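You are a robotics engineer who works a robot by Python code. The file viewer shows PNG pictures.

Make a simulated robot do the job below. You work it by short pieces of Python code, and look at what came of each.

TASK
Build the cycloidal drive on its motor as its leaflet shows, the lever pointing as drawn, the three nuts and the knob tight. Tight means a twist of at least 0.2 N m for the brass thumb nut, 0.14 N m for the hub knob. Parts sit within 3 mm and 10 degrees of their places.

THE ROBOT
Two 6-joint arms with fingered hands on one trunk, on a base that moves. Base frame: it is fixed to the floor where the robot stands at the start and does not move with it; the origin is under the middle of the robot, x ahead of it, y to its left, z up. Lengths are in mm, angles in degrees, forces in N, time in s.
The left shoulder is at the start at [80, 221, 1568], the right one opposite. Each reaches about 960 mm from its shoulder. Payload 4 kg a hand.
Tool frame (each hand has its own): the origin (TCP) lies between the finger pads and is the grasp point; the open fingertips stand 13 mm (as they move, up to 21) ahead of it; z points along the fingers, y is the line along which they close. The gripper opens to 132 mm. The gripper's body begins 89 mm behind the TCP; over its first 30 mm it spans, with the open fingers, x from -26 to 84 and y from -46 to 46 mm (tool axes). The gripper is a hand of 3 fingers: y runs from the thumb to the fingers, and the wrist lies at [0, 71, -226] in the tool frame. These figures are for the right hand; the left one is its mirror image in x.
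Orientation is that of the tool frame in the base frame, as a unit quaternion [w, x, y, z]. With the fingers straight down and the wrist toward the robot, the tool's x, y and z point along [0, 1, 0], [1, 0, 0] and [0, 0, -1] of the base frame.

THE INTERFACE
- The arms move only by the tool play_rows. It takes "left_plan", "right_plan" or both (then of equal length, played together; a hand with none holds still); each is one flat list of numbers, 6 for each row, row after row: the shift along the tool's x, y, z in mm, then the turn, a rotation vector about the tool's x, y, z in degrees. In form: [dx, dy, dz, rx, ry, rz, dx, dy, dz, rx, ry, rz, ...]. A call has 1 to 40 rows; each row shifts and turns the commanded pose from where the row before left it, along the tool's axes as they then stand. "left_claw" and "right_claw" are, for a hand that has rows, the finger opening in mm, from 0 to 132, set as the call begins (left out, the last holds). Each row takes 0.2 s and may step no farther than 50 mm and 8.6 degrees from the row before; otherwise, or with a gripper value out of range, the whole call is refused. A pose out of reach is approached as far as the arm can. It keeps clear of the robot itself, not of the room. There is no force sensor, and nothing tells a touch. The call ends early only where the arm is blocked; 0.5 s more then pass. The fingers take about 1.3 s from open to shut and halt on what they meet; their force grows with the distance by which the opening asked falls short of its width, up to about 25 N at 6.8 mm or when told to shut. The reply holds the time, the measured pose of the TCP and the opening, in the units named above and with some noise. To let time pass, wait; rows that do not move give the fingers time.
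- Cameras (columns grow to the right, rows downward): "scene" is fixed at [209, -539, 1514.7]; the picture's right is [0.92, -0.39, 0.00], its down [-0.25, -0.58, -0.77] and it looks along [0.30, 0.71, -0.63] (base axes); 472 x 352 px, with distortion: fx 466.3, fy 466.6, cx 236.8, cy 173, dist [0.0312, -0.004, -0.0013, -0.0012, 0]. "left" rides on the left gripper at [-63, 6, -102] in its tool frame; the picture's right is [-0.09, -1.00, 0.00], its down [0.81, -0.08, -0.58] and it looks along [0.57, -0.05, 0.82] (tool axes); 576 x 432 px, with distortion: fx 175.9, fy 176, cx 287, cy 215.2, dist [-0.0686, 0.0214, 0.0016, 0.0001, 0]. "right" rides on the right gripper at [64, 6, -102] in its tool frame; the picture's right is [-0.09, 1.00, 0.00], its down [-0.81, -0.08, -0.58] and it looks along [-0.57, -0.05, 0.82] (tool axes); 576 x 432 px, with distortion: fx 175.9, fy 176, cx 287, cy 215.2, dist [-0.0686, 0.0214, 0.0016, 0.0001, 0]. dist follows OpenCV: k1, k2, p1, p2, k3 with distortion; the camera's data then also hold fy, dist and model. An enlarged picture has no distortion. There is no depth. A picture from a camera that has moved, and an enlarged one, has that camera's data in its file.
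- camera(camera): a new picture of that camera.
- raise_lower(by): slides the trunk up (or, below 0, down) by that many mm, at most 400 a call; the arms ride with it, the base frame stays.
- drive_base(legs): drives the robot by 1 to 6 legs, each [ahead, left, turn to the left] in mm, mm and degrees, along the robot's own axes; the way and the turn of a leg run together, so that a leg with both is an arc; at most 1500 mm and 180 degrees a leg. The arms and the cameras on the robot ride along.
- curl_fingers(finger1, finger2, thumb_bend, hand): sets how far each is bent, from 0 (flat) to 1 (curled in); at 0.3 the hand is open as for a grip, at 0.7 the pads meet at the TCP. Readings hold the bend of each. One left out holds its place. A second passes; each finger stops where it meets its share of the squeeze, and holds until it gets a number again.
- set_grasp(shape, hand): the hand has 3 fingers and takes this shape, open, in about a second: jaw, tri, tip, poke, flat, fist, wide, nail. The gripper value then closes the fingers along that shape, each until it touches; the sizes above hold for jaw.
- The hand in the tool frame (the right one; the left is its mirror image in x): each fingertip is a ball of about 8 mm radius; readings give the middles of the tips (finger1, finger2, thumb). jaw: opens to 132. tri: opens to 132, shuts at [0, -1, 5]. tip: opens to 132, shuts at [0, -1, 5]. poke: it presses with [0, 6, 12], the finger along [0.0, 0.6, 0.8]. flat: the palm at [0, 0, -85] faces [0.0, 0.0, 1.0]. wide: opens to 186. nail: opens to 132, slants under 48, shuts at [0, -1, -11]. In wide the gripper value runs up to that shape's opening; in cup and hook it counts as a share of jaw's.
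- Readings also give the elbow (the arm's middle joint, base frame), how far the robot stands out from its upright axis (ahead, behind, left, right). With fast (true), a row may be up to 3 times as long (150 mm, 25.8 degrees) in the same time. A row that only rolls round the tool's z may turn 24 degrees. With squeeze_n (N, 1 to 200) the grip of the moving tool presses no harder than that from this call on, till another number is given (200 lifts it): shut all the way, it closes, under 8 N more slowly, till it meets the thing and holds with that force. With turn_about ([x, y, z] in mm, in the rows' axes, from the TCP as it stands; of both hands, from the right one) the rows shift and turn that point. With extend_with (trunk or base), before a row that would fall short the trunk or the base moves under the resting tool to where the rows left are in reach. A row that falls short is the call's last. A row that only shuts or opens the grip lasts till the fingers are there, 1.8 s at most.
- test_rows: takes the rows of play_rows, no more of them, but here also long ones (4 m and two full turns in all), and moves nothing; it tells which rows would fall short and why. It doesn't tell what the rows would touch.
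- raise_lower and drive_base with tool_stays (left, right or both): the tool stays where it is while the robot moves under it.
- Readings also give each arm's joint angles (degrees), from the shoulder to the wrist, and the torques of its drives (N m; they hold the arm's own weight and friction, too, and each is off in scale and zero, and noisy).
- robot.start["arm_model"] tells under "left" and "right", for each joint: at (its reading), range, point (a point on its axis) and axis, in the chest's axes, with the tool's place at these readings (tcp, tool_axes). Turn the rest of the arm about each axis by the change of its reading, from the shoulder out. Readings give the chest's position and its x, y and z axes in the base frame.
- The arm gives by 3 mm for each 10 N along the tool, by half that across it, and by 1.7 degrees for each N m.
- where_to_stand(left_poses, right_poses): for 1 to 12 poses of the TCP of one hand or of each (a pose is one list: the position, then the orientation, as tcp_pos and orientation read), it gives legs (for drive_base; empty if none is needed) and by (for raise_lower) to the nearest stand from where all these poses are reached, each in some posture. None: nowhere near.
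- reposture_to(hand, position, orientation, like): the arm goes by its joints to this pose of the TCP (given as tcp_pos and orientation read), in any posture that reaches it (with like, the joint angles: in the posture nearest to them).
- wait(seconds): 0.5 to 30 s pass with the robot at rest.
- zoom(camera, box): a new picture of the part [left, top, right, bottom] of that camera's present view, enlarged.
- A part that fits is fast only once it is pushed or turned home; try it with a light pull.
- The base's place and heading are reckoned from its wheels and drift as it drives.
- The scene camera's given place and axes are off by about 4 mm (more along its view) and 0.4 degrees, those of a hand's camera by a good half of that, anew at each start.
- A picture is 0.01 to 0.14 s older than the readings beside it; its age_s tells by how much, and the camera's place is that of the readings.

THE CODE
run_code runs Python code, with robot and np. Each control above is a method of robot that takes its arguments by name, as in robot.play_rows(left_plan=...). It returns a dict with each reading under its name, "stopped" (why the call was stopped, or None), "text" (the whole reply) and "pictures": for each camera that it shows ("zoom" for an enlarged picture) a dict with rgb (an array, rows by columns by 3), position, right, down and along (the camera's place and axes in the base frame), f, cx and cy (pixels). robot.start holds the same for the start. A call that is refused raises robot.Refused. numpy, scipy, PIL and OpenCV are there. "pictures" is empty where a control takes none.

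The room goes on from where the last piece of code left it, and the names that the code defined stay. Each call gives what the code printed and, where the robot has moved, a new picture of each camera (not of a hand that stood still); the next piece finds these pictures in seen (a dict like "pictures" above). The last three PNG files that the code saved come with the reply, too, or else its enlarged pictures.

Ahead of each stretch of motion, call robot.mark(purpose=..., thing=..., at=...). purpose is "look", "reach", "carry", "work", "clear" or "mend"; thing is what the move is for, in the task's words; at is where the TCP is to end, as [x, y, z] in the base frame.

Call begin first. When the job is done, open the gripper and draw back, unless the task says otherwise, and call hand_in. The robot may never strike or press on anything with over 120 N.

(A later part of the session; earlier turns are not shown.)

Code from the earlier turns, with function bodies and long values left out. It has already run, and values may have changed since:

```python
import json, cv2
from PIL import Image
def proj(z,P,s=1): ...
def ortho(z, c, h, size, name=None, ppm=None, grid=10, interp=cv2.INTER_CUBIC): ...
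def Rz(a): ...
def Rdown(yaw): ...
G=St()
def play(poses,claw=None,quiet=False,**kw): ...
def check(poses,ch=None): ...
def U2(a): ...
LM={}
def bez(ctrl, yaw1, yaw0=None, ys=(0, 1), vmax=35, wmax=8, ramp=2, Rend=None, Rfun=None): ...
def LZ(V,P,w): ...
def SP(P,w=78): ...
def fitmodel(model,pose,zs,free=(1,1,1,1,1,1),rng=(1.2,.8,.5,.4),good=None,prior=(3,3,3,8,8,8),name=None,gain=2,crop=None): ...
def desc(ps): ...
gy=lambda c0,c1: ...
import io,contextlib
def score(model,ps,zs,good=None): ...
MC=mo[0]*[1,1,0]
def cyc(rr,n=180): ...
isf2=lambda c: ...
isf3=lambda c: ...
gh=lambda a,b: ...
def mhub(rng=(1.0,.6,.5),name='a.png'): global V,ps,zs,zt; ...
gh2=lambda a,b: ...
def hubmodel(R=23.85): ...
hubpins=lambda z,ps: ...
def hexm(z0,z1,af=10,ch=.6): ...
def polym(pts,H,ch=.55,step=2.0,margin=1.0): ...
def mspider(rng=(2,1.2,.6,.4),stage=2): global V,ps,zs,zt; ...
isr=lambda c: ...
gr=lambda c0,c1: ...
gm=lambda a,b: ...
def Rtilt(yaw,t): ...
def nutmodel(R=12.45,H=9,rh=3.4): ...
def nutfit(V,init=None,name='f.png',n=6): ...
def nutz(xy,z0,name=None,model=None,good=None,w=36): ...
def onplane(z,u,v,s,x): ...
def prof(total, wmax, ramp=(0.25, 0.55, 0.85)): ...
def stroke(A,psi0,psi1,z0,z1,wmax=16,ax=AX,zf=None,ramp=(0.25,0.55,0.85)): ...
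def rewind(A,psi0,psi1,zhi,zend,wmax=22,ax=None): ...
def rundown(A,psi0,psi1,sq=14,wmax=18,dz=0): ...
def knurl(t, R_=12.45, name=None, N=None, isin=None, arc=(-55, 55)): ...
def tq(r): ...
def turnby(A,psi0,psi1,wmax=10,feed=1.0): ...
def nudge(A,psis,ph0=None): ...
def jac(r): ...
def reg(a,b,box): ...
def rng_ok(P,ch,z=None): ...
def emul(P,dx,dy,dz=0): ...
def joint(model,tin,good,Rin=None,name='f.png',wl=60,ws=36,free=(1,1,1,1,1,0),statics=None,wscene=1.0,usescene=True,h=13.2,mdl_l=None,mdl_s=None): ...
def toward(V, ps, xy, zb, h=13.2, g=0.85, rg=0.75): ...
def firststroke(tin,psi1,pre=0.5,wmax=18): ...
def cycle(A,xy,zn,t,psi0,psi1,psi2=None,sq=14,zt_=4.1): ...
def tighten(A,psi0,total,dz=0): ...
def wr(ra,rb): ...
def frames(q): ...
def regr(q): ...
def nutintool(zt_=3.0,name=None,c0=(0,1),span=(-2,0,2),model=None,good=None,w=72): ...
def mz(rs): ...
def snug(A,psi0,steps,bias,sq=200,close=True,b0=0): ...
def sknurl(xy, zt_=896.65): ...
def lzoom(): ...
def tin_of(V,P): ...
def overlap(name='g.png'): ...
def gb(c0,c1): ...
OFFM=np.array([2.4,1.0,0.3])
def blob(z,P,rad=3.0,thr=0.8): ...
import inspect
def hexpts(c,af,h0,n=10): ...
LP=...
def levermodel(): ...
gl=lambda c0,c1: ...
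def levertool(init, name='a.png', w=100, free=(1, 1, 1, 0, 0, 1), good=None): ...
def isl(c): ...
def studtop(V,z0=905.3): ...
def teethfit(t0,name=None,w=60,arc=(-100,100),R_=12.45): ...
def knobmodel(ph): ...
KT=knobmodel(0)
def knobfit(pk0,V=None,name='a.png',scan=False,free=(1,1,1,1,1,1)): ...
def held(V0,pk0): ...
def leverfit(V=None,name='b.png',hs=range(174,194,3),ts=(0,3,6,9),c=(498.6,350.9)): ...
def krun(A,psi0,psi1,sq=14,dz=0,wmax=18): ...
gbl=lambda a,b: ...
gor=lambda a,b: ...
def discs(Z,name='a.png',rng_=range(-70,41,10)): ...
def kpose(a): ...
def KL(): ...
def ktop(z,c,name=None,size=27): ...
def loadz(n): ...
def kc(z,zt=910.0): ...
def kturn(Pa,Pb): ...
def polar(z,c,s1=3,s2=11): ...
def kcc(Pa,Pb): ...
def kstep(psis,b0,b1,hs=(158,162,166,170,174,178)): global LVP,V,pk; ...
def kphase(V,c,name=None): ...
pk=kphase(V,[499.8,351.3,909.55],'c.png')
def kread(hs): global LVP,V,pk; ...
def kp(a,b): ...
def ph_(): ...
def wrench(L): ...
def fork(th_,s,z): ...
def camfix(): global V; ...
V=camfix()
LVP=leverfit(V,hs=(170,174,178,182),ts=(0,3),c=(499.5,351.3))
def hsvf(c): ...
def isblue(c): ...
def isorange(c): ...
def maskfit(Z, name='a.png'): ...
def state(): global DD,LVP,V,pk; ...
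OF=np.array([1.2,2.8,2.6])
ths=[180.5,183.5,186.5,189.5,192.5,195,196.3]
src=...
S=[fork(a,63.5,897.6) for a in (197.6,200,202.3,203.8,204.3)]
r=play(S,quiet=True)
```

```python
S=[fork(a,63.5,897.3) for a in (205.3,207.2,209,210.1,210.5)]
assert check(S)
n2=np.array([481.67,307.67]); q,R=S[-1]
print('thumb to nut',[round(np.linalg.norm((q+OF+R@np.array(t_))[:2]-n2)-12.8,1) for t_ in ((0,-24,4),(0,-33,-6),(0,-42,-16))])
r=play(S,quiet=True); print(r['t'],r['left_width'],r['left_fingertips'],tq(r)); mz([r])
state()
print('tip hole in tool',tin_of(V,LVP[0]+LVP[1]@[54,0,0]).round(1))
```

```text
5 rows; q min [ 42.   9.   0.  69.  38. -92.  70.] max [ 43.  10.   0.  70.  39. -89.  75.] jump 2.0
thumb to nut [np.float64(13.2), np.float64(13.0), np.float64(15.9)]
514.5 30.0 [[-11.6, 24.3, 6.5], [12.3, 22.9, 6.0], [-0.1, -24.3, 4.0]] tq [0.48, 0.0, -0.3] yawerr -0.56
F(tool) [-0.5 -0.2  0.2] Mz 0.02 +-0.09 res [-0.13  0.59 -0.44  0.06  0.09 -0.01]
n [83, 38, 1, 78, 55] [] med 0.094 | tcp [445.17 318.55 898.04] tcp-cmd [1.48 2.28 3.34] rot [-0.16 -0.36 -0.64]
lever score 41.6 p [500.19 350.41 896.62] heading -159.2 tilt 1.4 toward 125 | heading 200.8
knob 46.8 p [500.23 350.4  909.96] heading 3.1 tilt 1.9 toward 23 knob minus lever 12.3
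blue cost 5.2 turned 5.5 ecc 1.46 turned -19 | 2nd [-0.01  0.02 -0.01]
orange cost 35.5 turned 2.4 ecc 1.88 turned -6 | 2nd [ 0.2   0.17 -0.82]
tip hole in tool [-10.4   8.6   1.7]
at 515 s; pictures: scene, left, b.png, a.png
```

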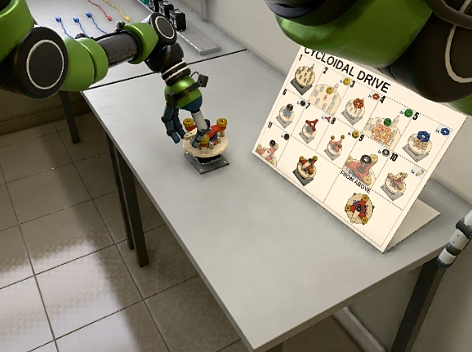

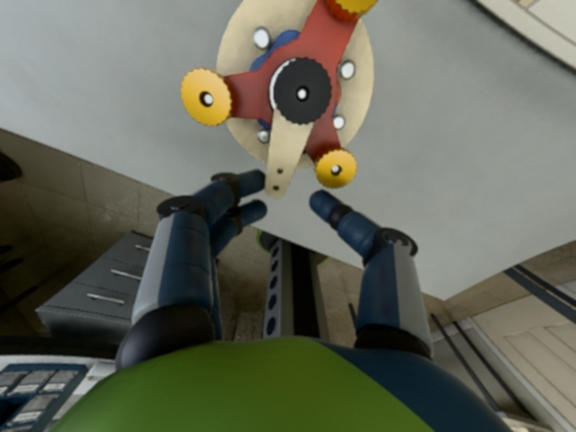

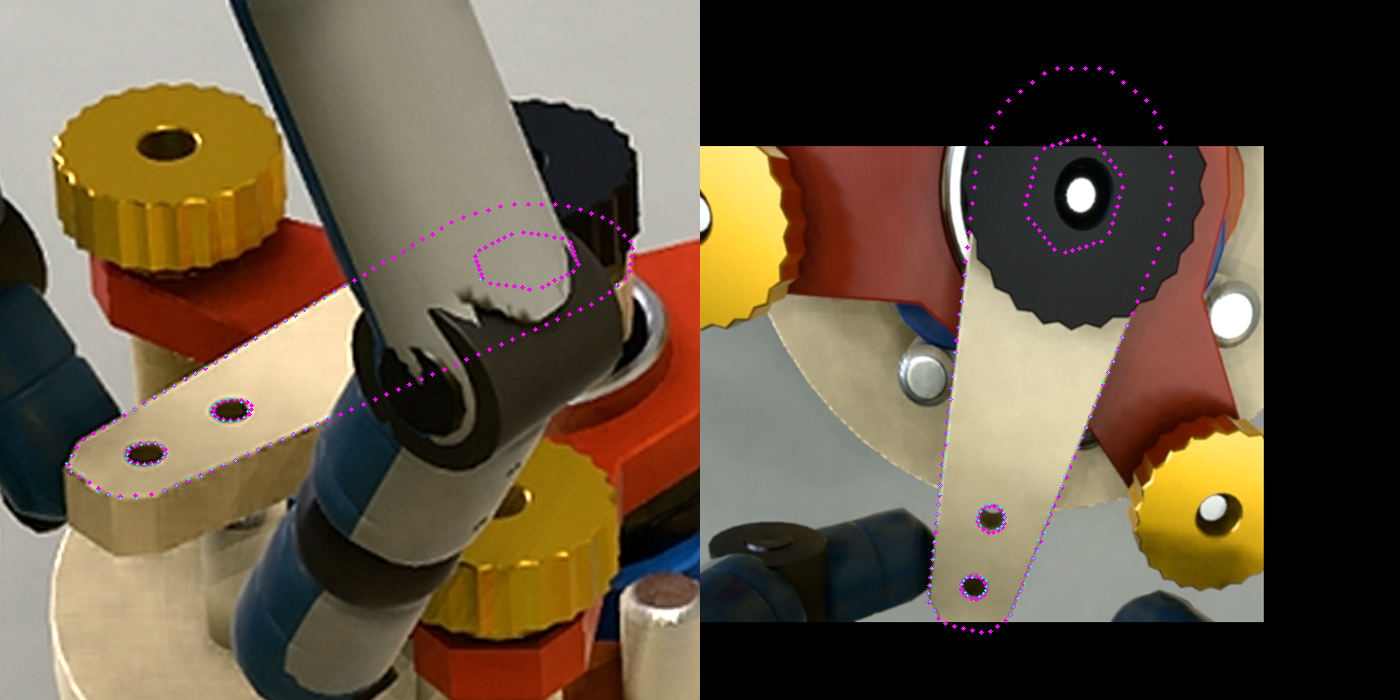

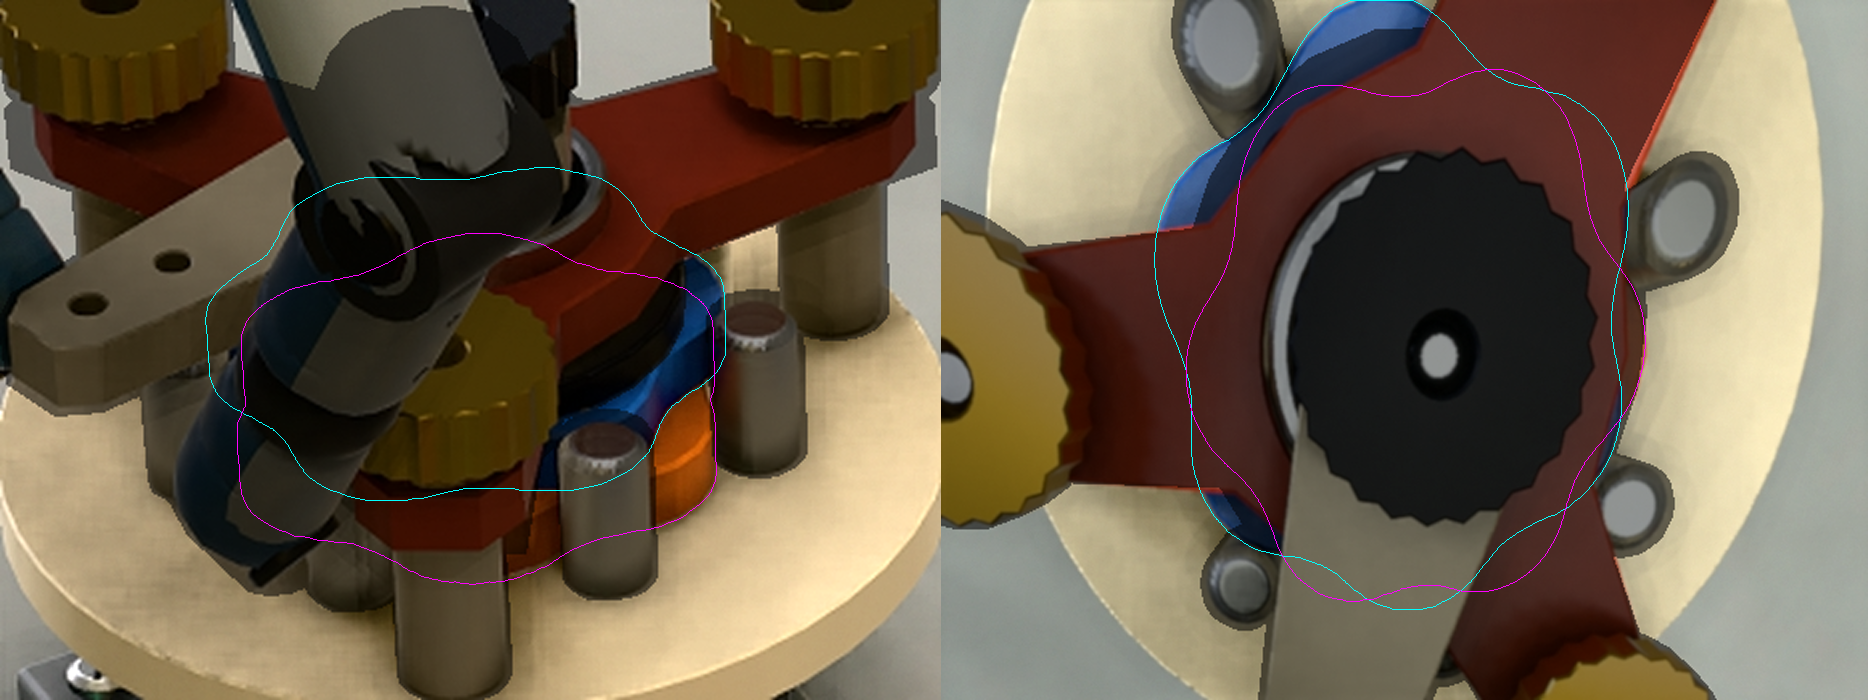

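```python
OF=np.array([1.0,2.7,2.9]); Lt=186.4; HCF=np.array([499.9,351.2])
Rf=Rdown(118.0); Ra_=Rz(-0.75)@Rf
thumb=HCF+53.5*U2(Lt)[:2]-15.4*U2(Lt-90)[:2]
pf=np.r_[thumb-(Ra_@[0,-24.3,0])[:2],898.2]-OF
p=G.p.copy()
S=bez([p+(pf-p)*.4+[1.8,.6,0],p+(pf-p)*.75+[.8,0,0],pf],118.0,vmax=5,wmax=3,ramp=2,Rend=Rf)
S=S[:-1]+[((S[-2][0]*.3+S[-1][0]*.7),S[-1][1]),S[-1]]
assert check(S); print(np.array([q for q,R in S]).round(1))
robot.mark(purpose='work',thing='lever',at=[float(x) for x in pf])
r=play(S,quiet=True); print(r['t'],r['left_width'],r['left_fingertips'],tq(r))
state()
print('tip hole in tool',tin_of(V,LVP[0]+LVP[1]@[54,0,0]).round(1))
```

```text
10 rows; q min [ 42.   9.   0.  65.  38. -92.  69.] max [ 46.  13.   0.  70.  39. -89.  75.] jump 1.0
[[443.5 317.9 894.7]
 [443.2 321.  894.8]
 [442.5 325.8 894.9]
 [441.5 330.4 895. ]
 [440.4 335.1 895. ]
 [439.2 339.7 895.1]
 [437.8 344.3 895.2]
 [436.8 347.3 895.3]
 [436.5 348.4 895.3]
 [436.3 348.8 895.3]]
517.4 30.0 [[-12.1, 23.0, 6.2], [12.3, 22.9, 6.0], [-0.1, -24.3, 4.0]] tq [0.38, -0.21, -0.29] yawerr -0.57
n [81, 40, 15, 89, 88] [] med 0.103 | tcp [436.68 351.39 898.8 ] tcp-cmd [0.36 2.55 3.5 ] rot [-0.13 -0.36 -0.81]
lever score 33.2 p [499.94 350.97 896.52] heading -174.8 tilt 1.1 toward -161 | heading 185.2
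knob 72.6 p [500.11 350.82 909.51] heading 15.5 tilt 0.1 toward 124 knob minus lever 10.2
blue cost 5.4 turned 4.4 ecc 1.78 turned -14 | 2nd [-0.04  0.03 -0.05]
orange cost 5.8 turned 1.8 ecc 1.81 turned -4 | 2nd [ 0.03  0.01 -0.05]
tip hole in tool [-6.  -9.1  3.4]
at 518 s; pictures: scene, left, b.png, a.png
```

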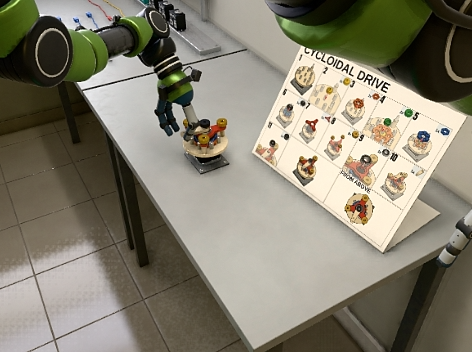

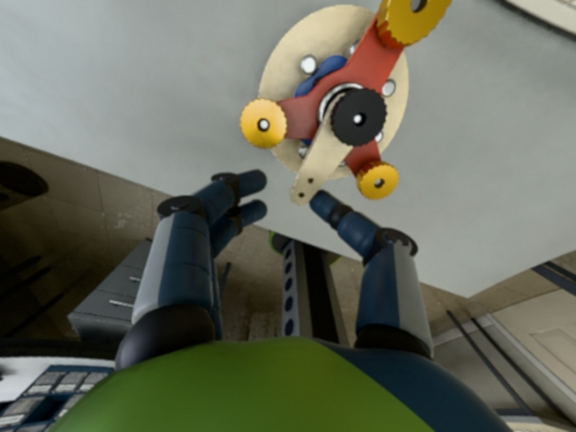

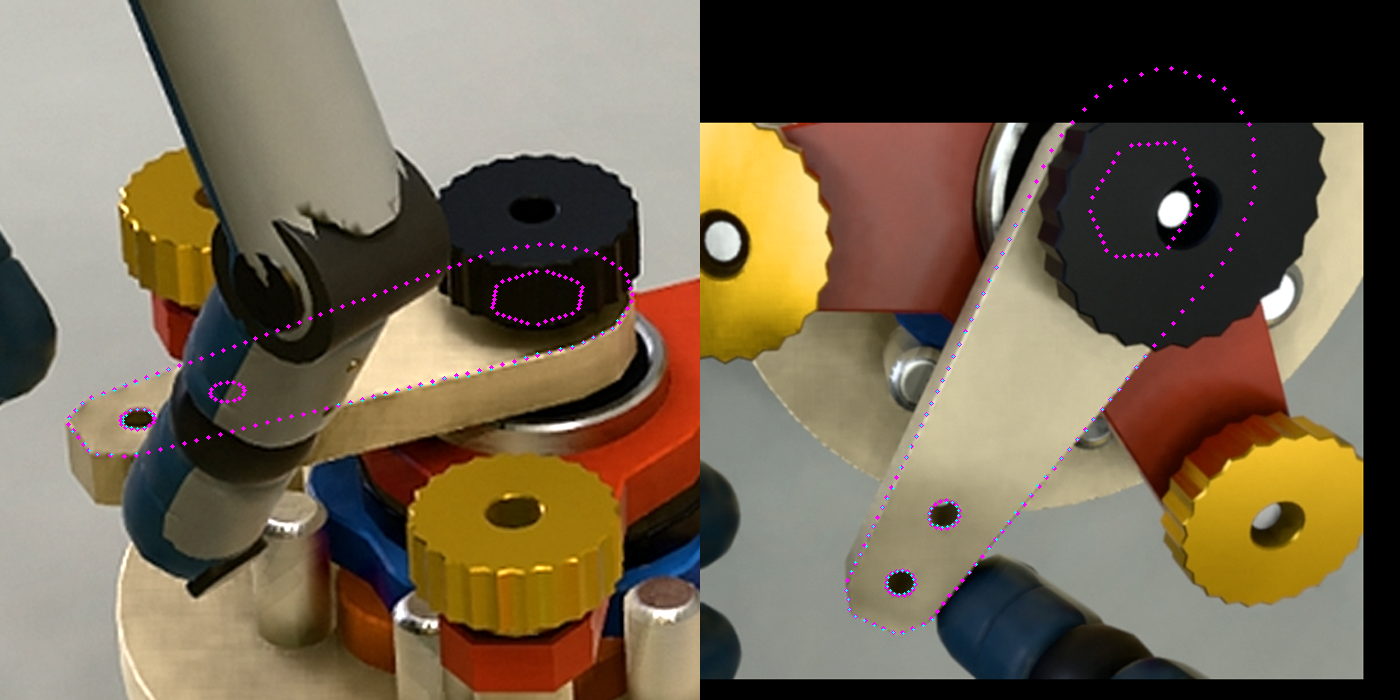

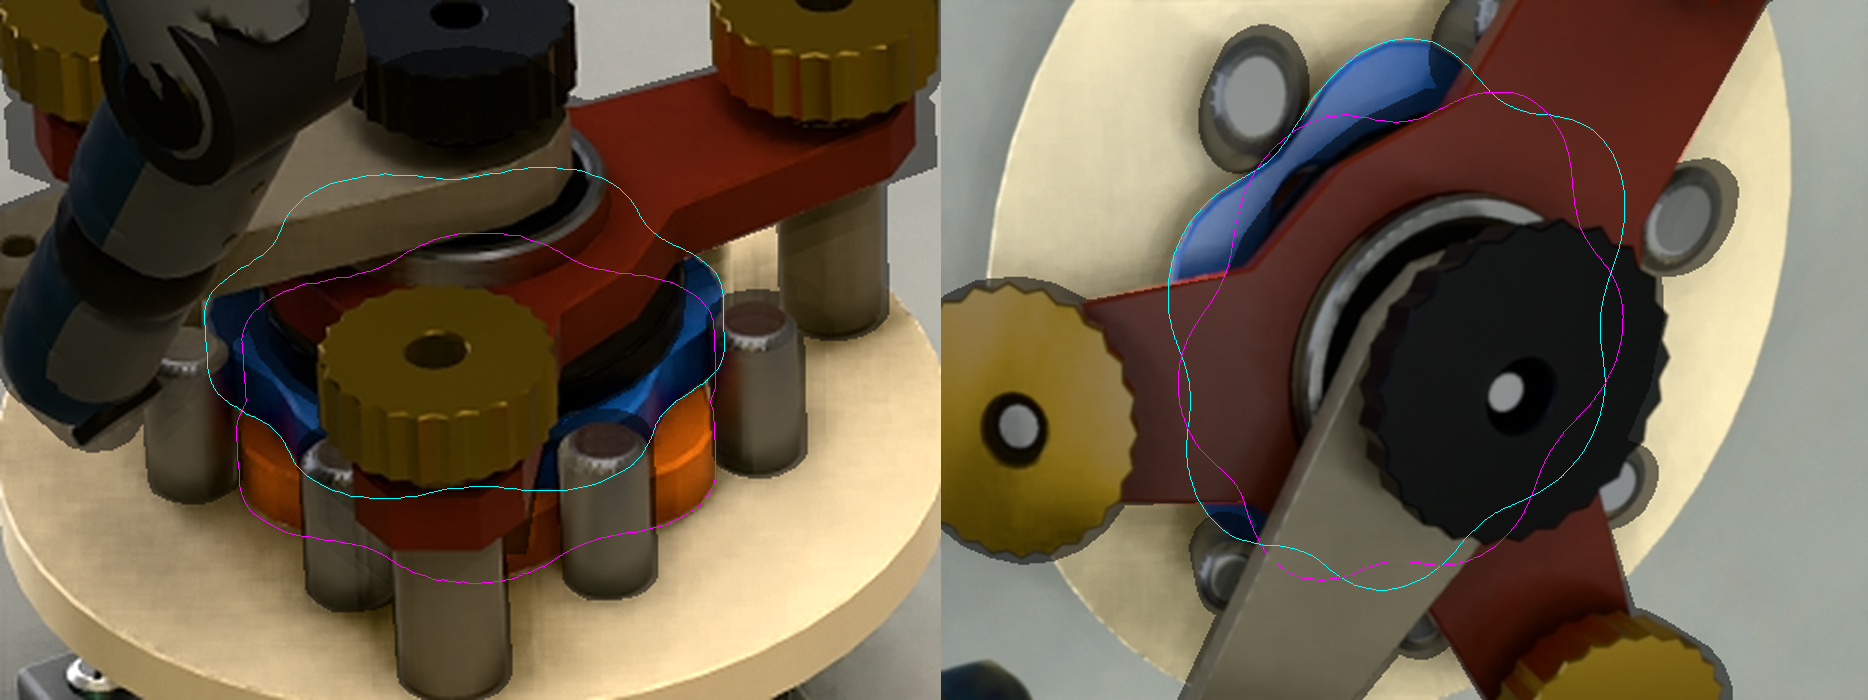

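```python
OF=np.array([0.7,2.6,3.2]); HCF=np.array([499.95,351.0]); Lt=187.8
p=G.p.copy(); R0=G.R.copy()
d1=2.7*U2(95)
Rf=Rdown(108.0); Ra_=Rz(-0.8)@Rf
fing=HCF+53.5*U2(Lt)[:2]+15.7*U2(Lt-90)[:2]
pf=np.r_[fing-(Ra_@[-12.2,23.2,0])[:2],898.4]-OF
S=[(p+d1*.6,R0),(p+d1,R0),(p+d1,R0)]
for u in (.1,.3,.52,.72,.86,.95,1):
    w_=min(1,u/.72); S.append((p+d1+(pf-p-d1)*u,Rdown(118-10*w_)))
assert check(S); print(np.array([q for q,R in S]).round(1))
robot.mark(purpose='work',thing='lever',at=[float(x) for x in pf])
r=play(S,quiet=True); print(r['t'],r['left_width'],r['left_fingertips'],tq(r))
state()
print('tip hole in tool',tin_of(V,LVP[0]+LVP[1]@[54,0,0]).round(1))
```

```text
10 rows; q min [ 43.  13.   0.  64.  35. -97.  62.] max [ 46.  13.   0.  65.  38. -92.  69.] jump 2.0
[[436.2 350.4 895.3]
 [436.1 351.5 895.3]
 [436.1 351.5 895.3]
 [436.4 349.5 895.3]
 [437.1 345.3 895.3]
 [437.8 340.8 895.2]
 [438.4 336.7 895.2]
 [438.9 333.8 895.2]
 [439.2 332.  895.2]
 [439.3 330.9 895.2]]
519.9 30.0 [[-12.1, 23.0, 6.2], [12.3, 22.9, 6.0], [-0.1, -24.3, 4.0]] tq [0.53, -0.08, -0.18] yawerr -0.62
n [95, 32, 0, 101, 90] [] med 0.105 | tcp [439.72 333.27 897.82] tcp-cmd [0.4  2.35 2.62] rot [-0.14 -0.33 -0.68]
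lever score 25.8 p [500.08 351.27 896.55] heading -171.5 tilt 2.1 toward 163 | heading 188.5
knob 69.5 p [499.89 351.39 909.55] heading -1.0 tilt 0.5 toward 165 knob minus lever 5.5
blue cost 3.5 turned 5.3 ecc 1.72 turned -13 | 2nd [-0.01  0.01 -0.06]
orange cost 17.8 turned 3.9 ecc 2.01 turned -15 | 2nd [ 0.2   0.18 -0.93]
tip hole in tool [-9.6  7.5  3.1]
at 520 s; pictures: scene, left, b.png, a.png
```

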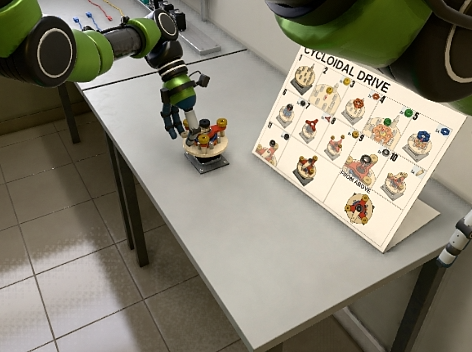

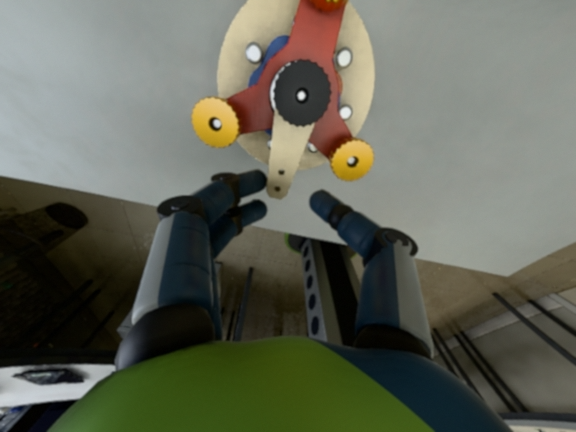

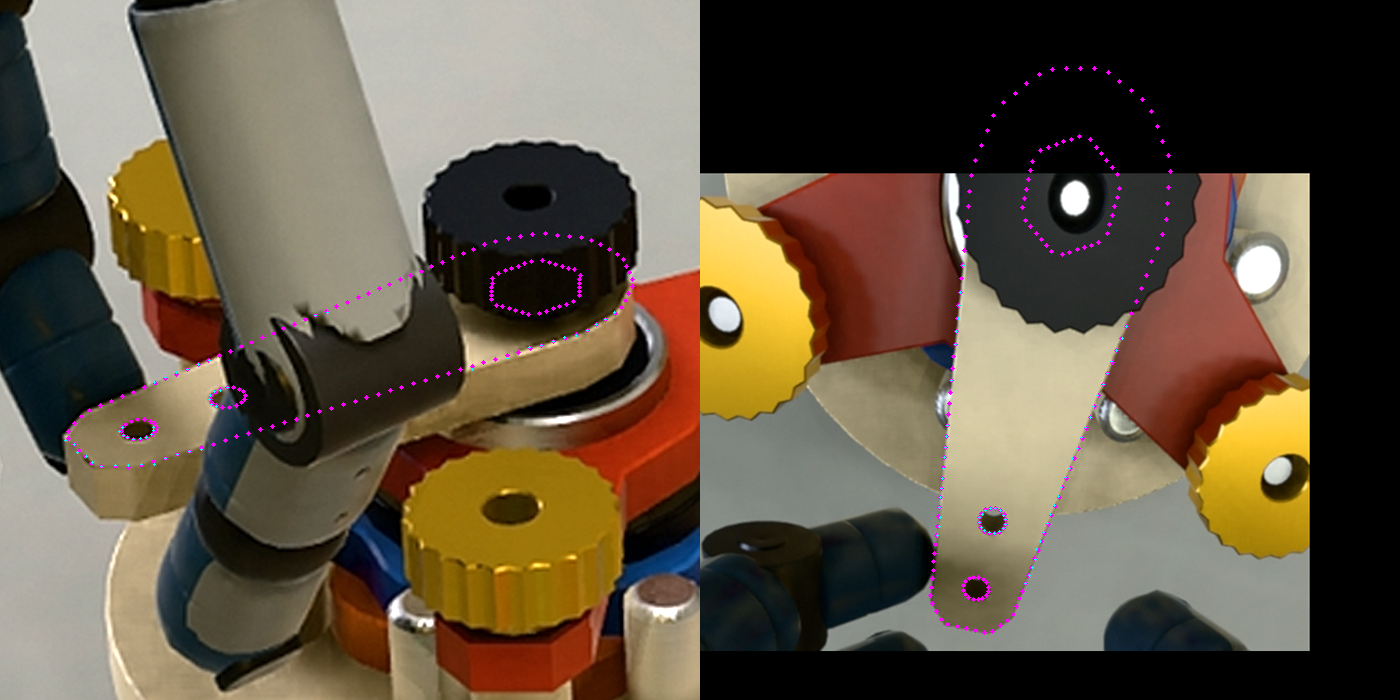

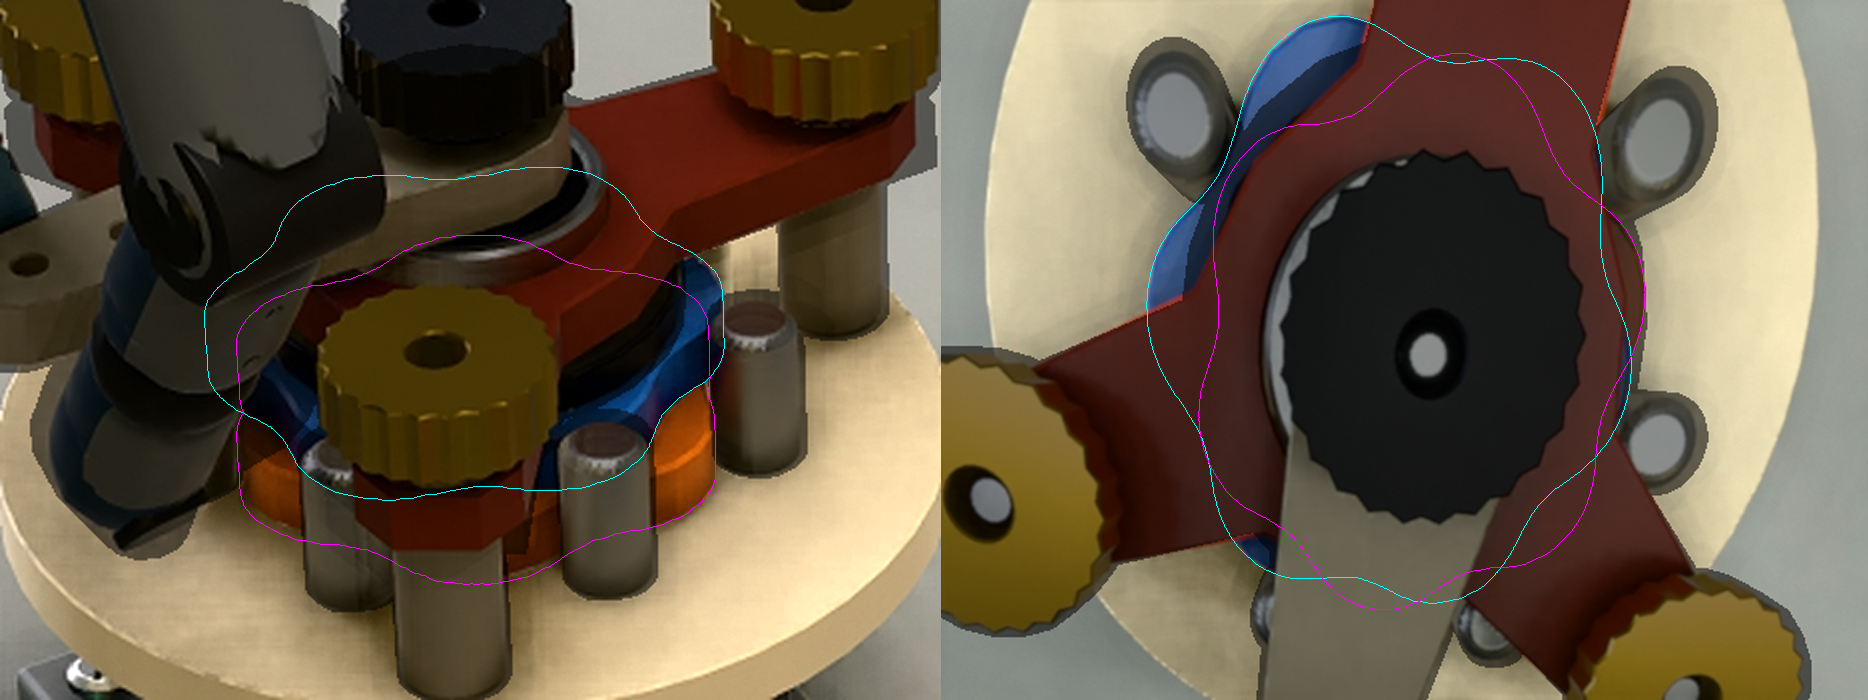

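```python
p=G.p.copy(); R0=G.R.copy(); side=U2(98.5)
lift=[(p+side*a+[0,0,z_],R0) for a,z_ in ((2,0.2),(4.5,2),(6,7),(6.5,16),(6.5,28))]
sv=(G.p.copy(),G.R.copy()); G.p,G.R=lift[-1]
pe=np.array([405.0,335.0,1000.0])
away=bez([[438,337,965],pe],120.0,vmax=20,wmax=4,ramp=2)
ok=check(lift+away); G.p,G.R=sv
if ok:
    robot.mark(purpose='clear',thing='lever',at=[float(x) for x in pe])
    r=play(lift,quiet=True)
    r=play(away,claw=132,quiet=True); print(r['t'],r['left_width'],r['left_tcp_pos'],r['stopped'])
    z=SP([490,351,870],80); Image.fromarray(z['rgb']).resize((1180,880),Image.LANCZOS).save('s.png')
```

```text
12 rows; q min [  44.    5.    0.   65.   35. -108.   63.] max [ 48.  13.   0.  93.  40. -97.  81.] jump 5.0
523.4 131.2 [404.6, 337.3, 1003.5] None
at 523 s; pictures: scene, left, s.png
```

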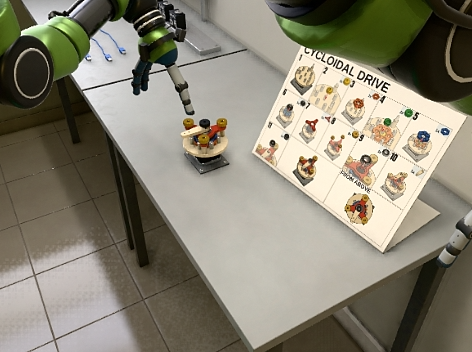

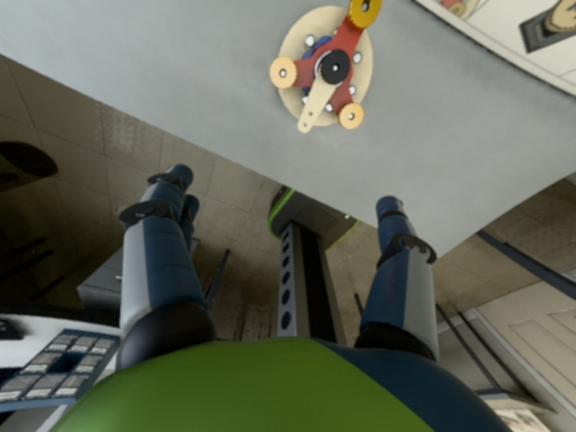

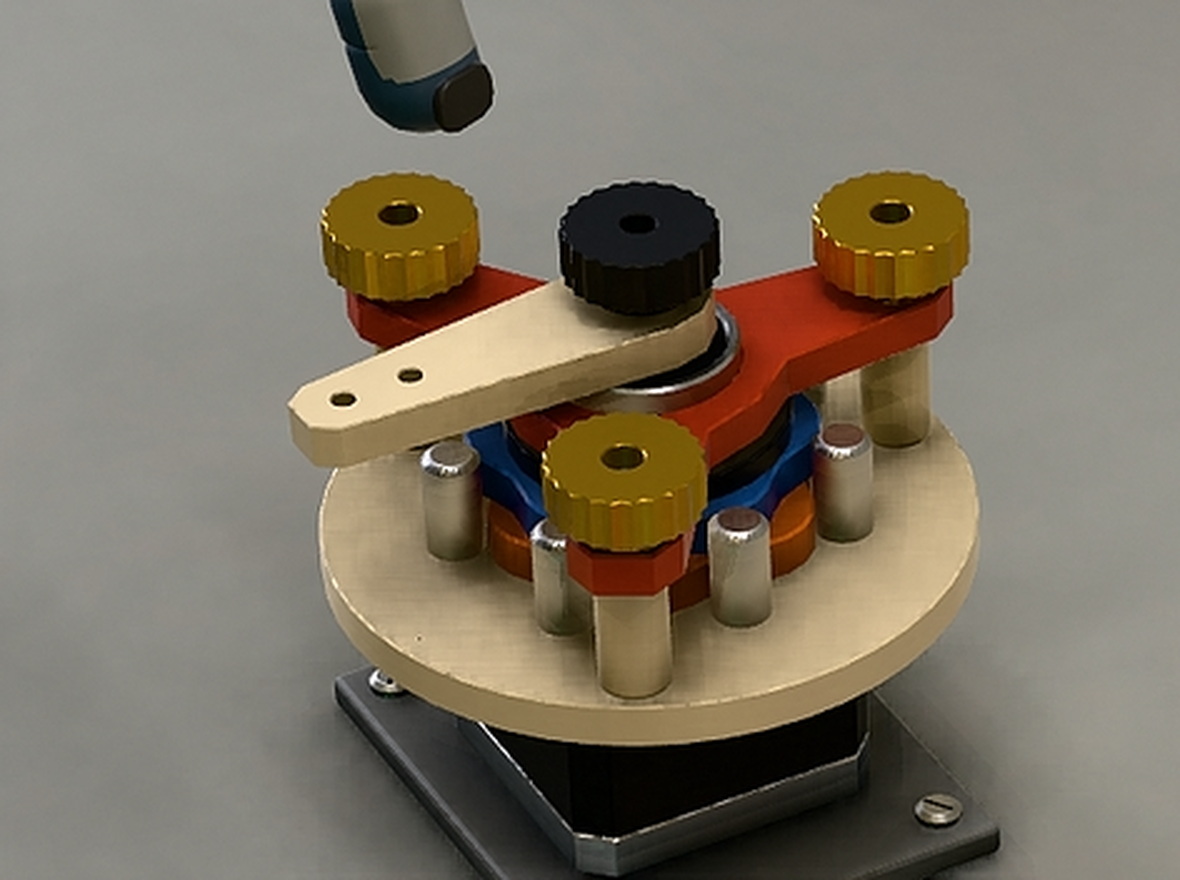

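```python
OFFM_old=OFFM; OFFM=np.array([0.6,2.6,0.3])
V,_=joint(None,[0,0,0],gy,name=None)
LVP=leverfit(V,hs=range(180,197,4),ts=(2,),c=(499.5,351.3))
zl=LZ(V,[499.8,351.3,909.5],60); zs=SP([499.8,351.3,904],26); res=[]
for ph in (0,4,8,12):
    for dx,dy in ((0,0),(.7,0),(-.7,0),(0,.7),(0,-.7)):
        with contextlib.redirect_stdout(io.StringIO()): p_=fitmodel(KT,(np.array([499.8+dx,351.3+dy,909.5]),Rz(ph)),[zl,zs],good=gh2,rng=(.7,.4,.3))
        res.append((score(KT,p_,[zl,zs],gh2),p_))
s,pk=max(res,key=lambda x:x[0]); print('knob',desc(pk))
for k in range(3): nutz(LM['stud%d'%k][0][:2],896.5)
Vs=V; V=dict(V); V['pose']=(V['pose'][0]+[0,0,300],V['pose'][1]); zl=LZ(Vs,[499.5,351.3,866],110)
DD=maskfit([SP([499.5,351,864],44),zl]); V=Vs
O=ortho(LZ(V,[495,351,890],170),(495,351.3),893,140,name='o.png',grid=0)
```

```text
n [129, 21, 73, 34, 69] [] med 0.102 | tcp [ 405.58  339.02 1002.9 ] tcp-cmd [0.58 4.02 2.9 ] rot [ 0.08 -0.29 -0.73]
lever score 55.8 p [499.95 351.33 896.1 ] heading -171.4 tilt 1.7 toward -172 | heading 188.6
knob p [500.13 351.37 909.43] heading -0.4 tilt 0.7 toward -162
fit n [130] med res 0.109 dx [-0.01  0.   -0.    0.    0.    0.  ]
nut top [546.01 357.07 896.87] score 32.9
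fit n [120] med res 0.108 dx [-0.03  0.    0.01  0.    0.    0.  ]
nut top [470.92 388.3  896.85] score 33.3
fit n [116] med res 0.132 dx [-0.  0.  0.  0.  0.  0.]
nut top [481.54 307.67 896.72] score 32.5
blue cost 6.0 turned 5.5 ecc 1.62 turned -16 | 2nd [ 0.01 -0.    0.05]
orange cost 16.8 turned 1.7 ecc 1.75 turned 0 | 2nd [ 0.02 -0.06 -0.04]
at 523 s; pictures: b.png, a.png, o.png
```

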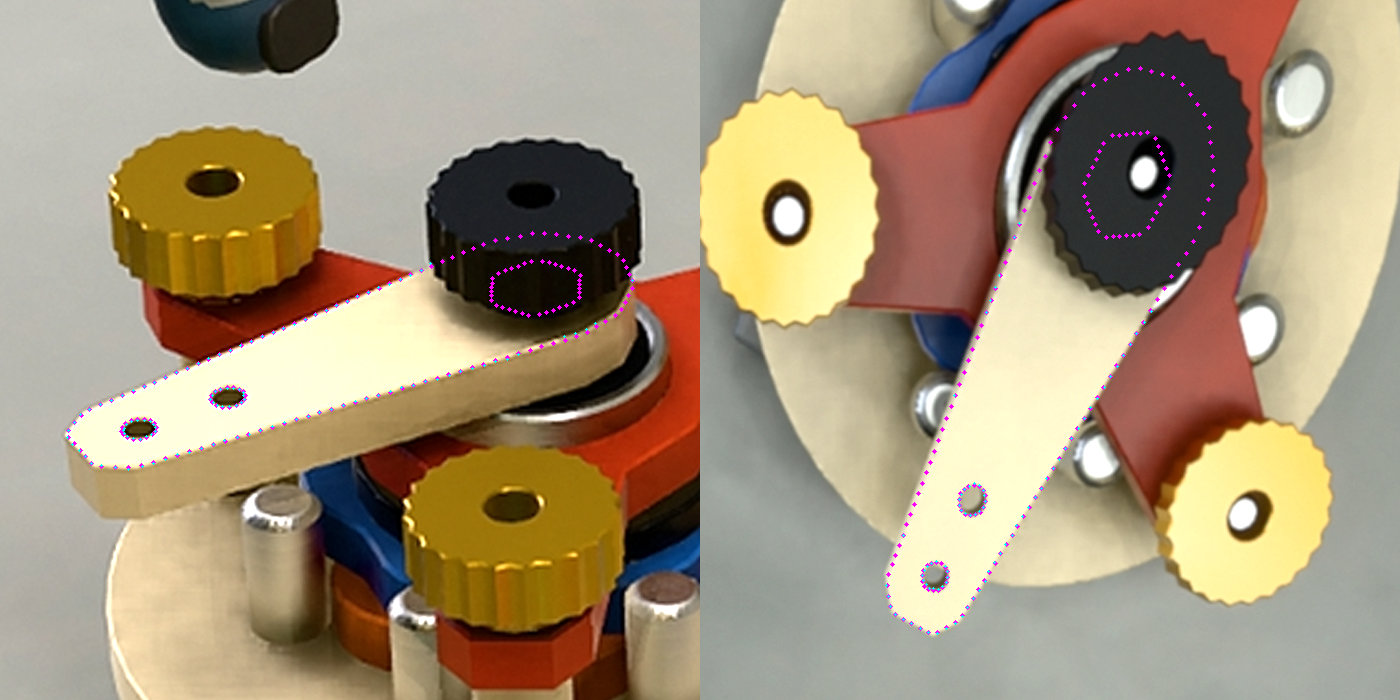

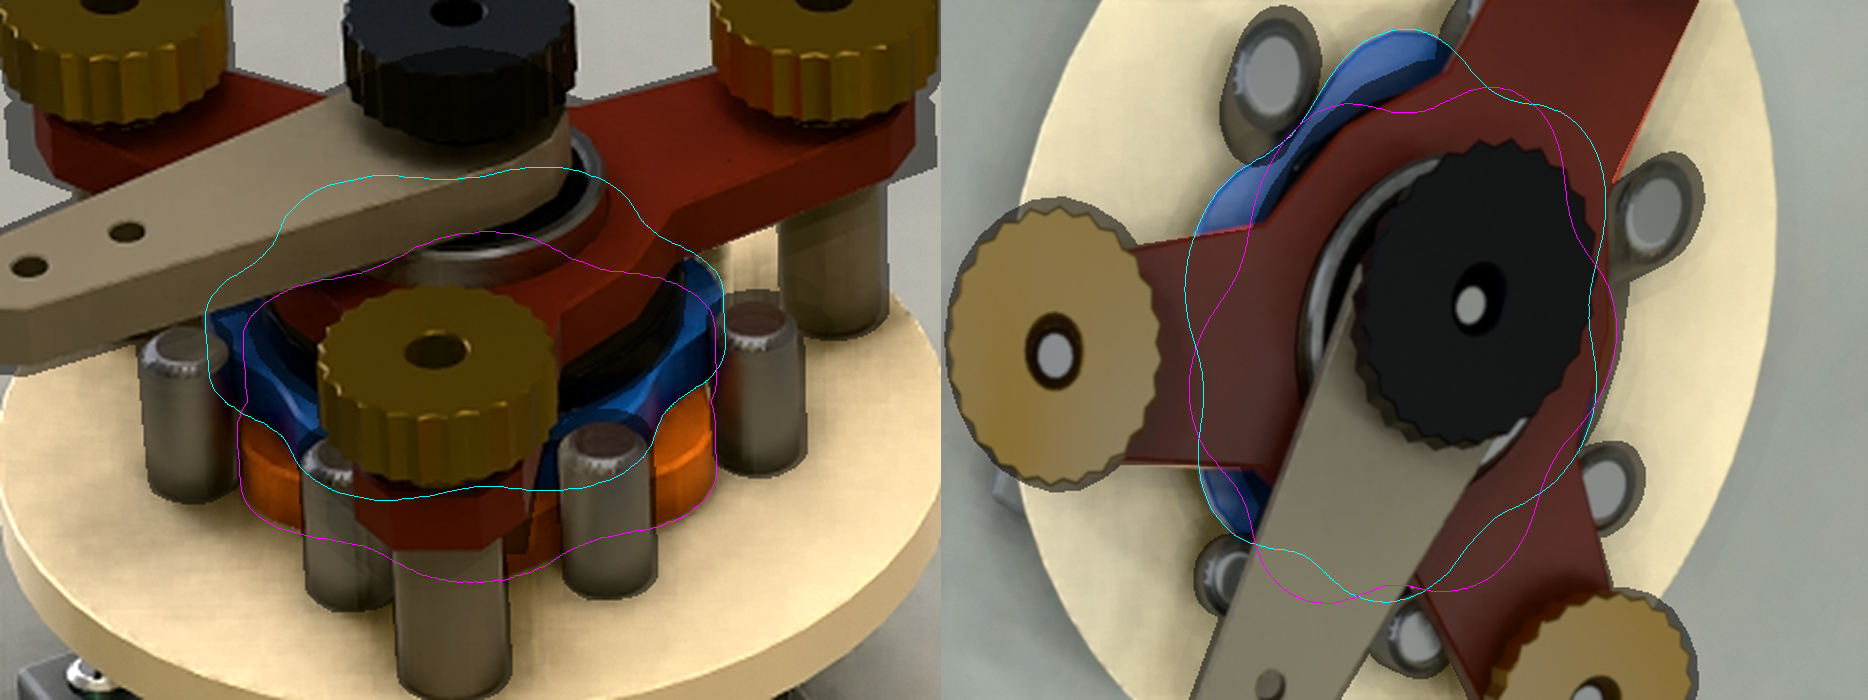

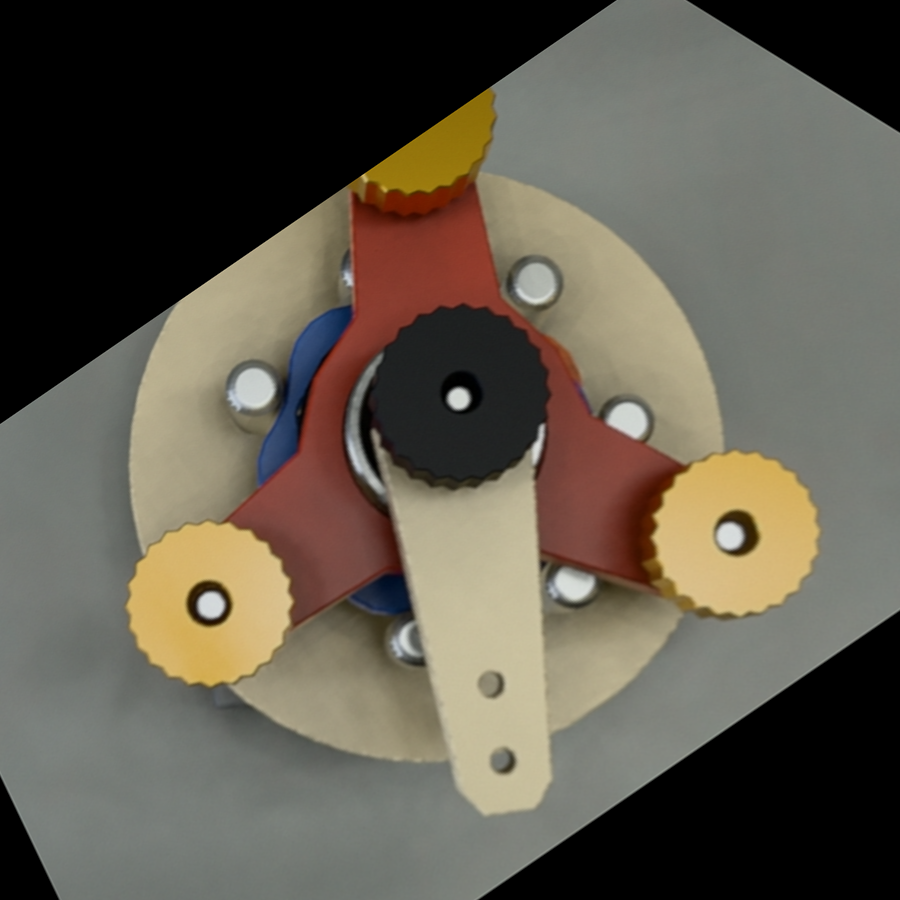

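```python
r = robot.camera(camera="scene")
from PIL import Image
Image.fromarray(r["pictures"]["scene"]["rgb"]).resize((944,704)).save("final_scene.png")
print(r["text"][:1500])
r2 = robot.camera(camera="left")
Image.fromarray(r2["pictures"]["left"]["rgb"]).resize((1152,864)).save("final_left.png")
```

```text
taken
at 523 s; pictures: final_scene.png, final_left.png
```

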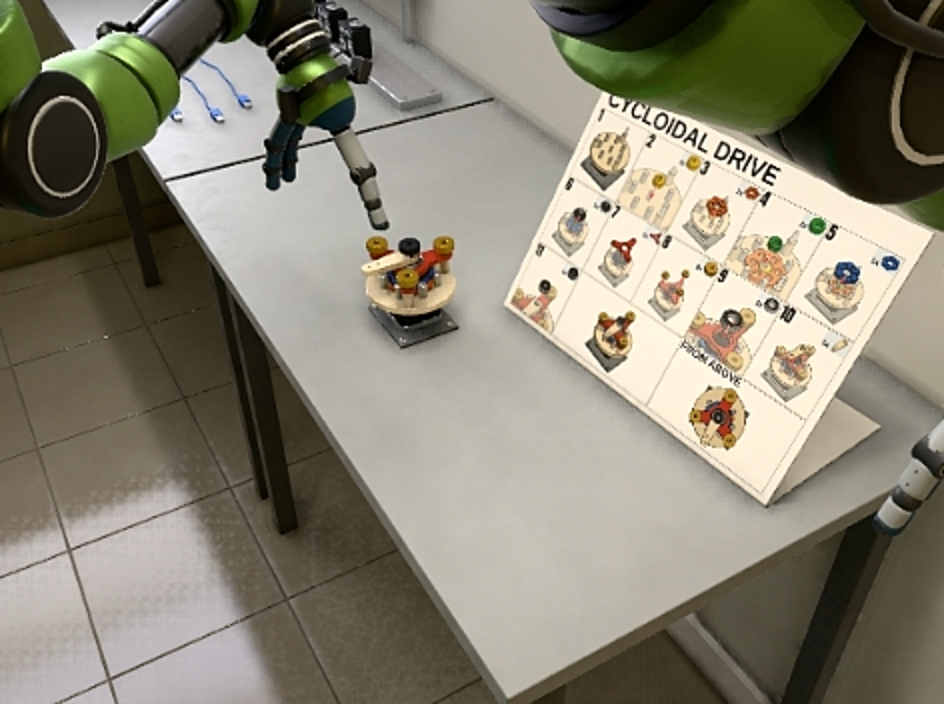

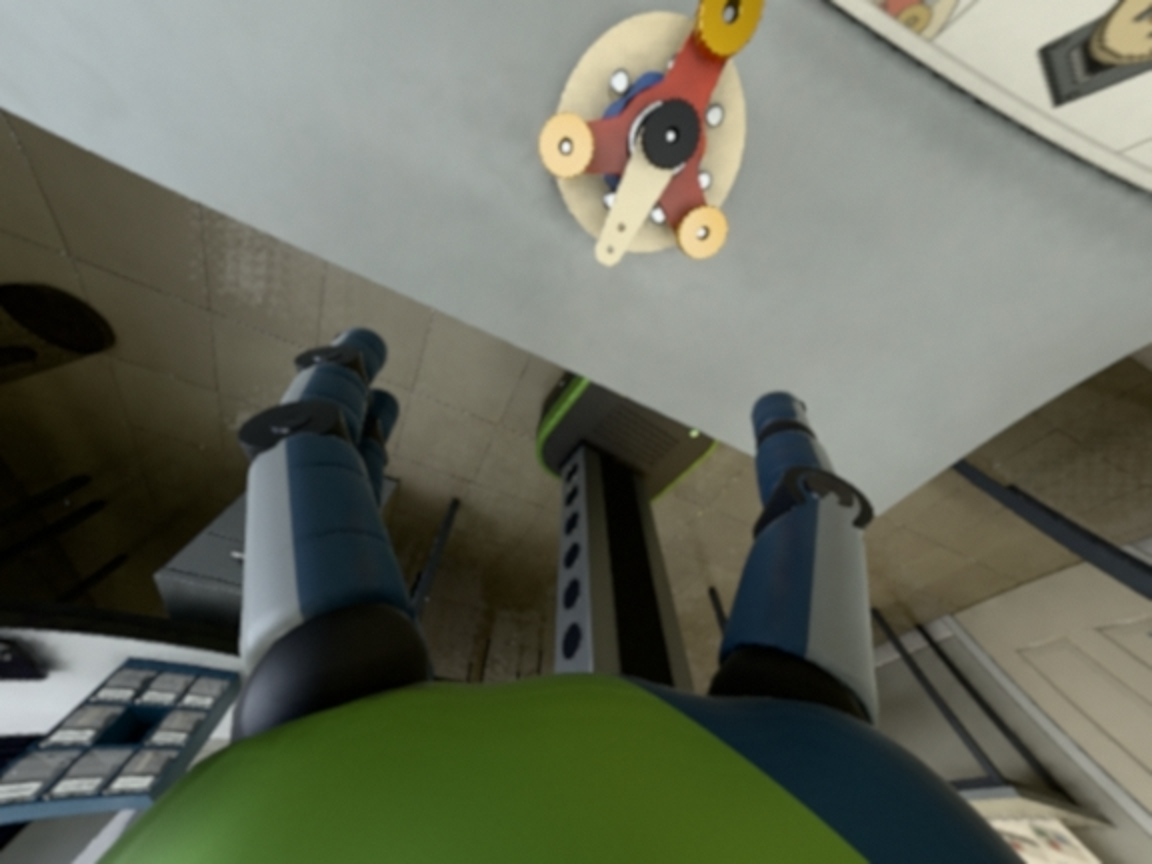

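Request:
hand_in()

```text
Handed in.
```

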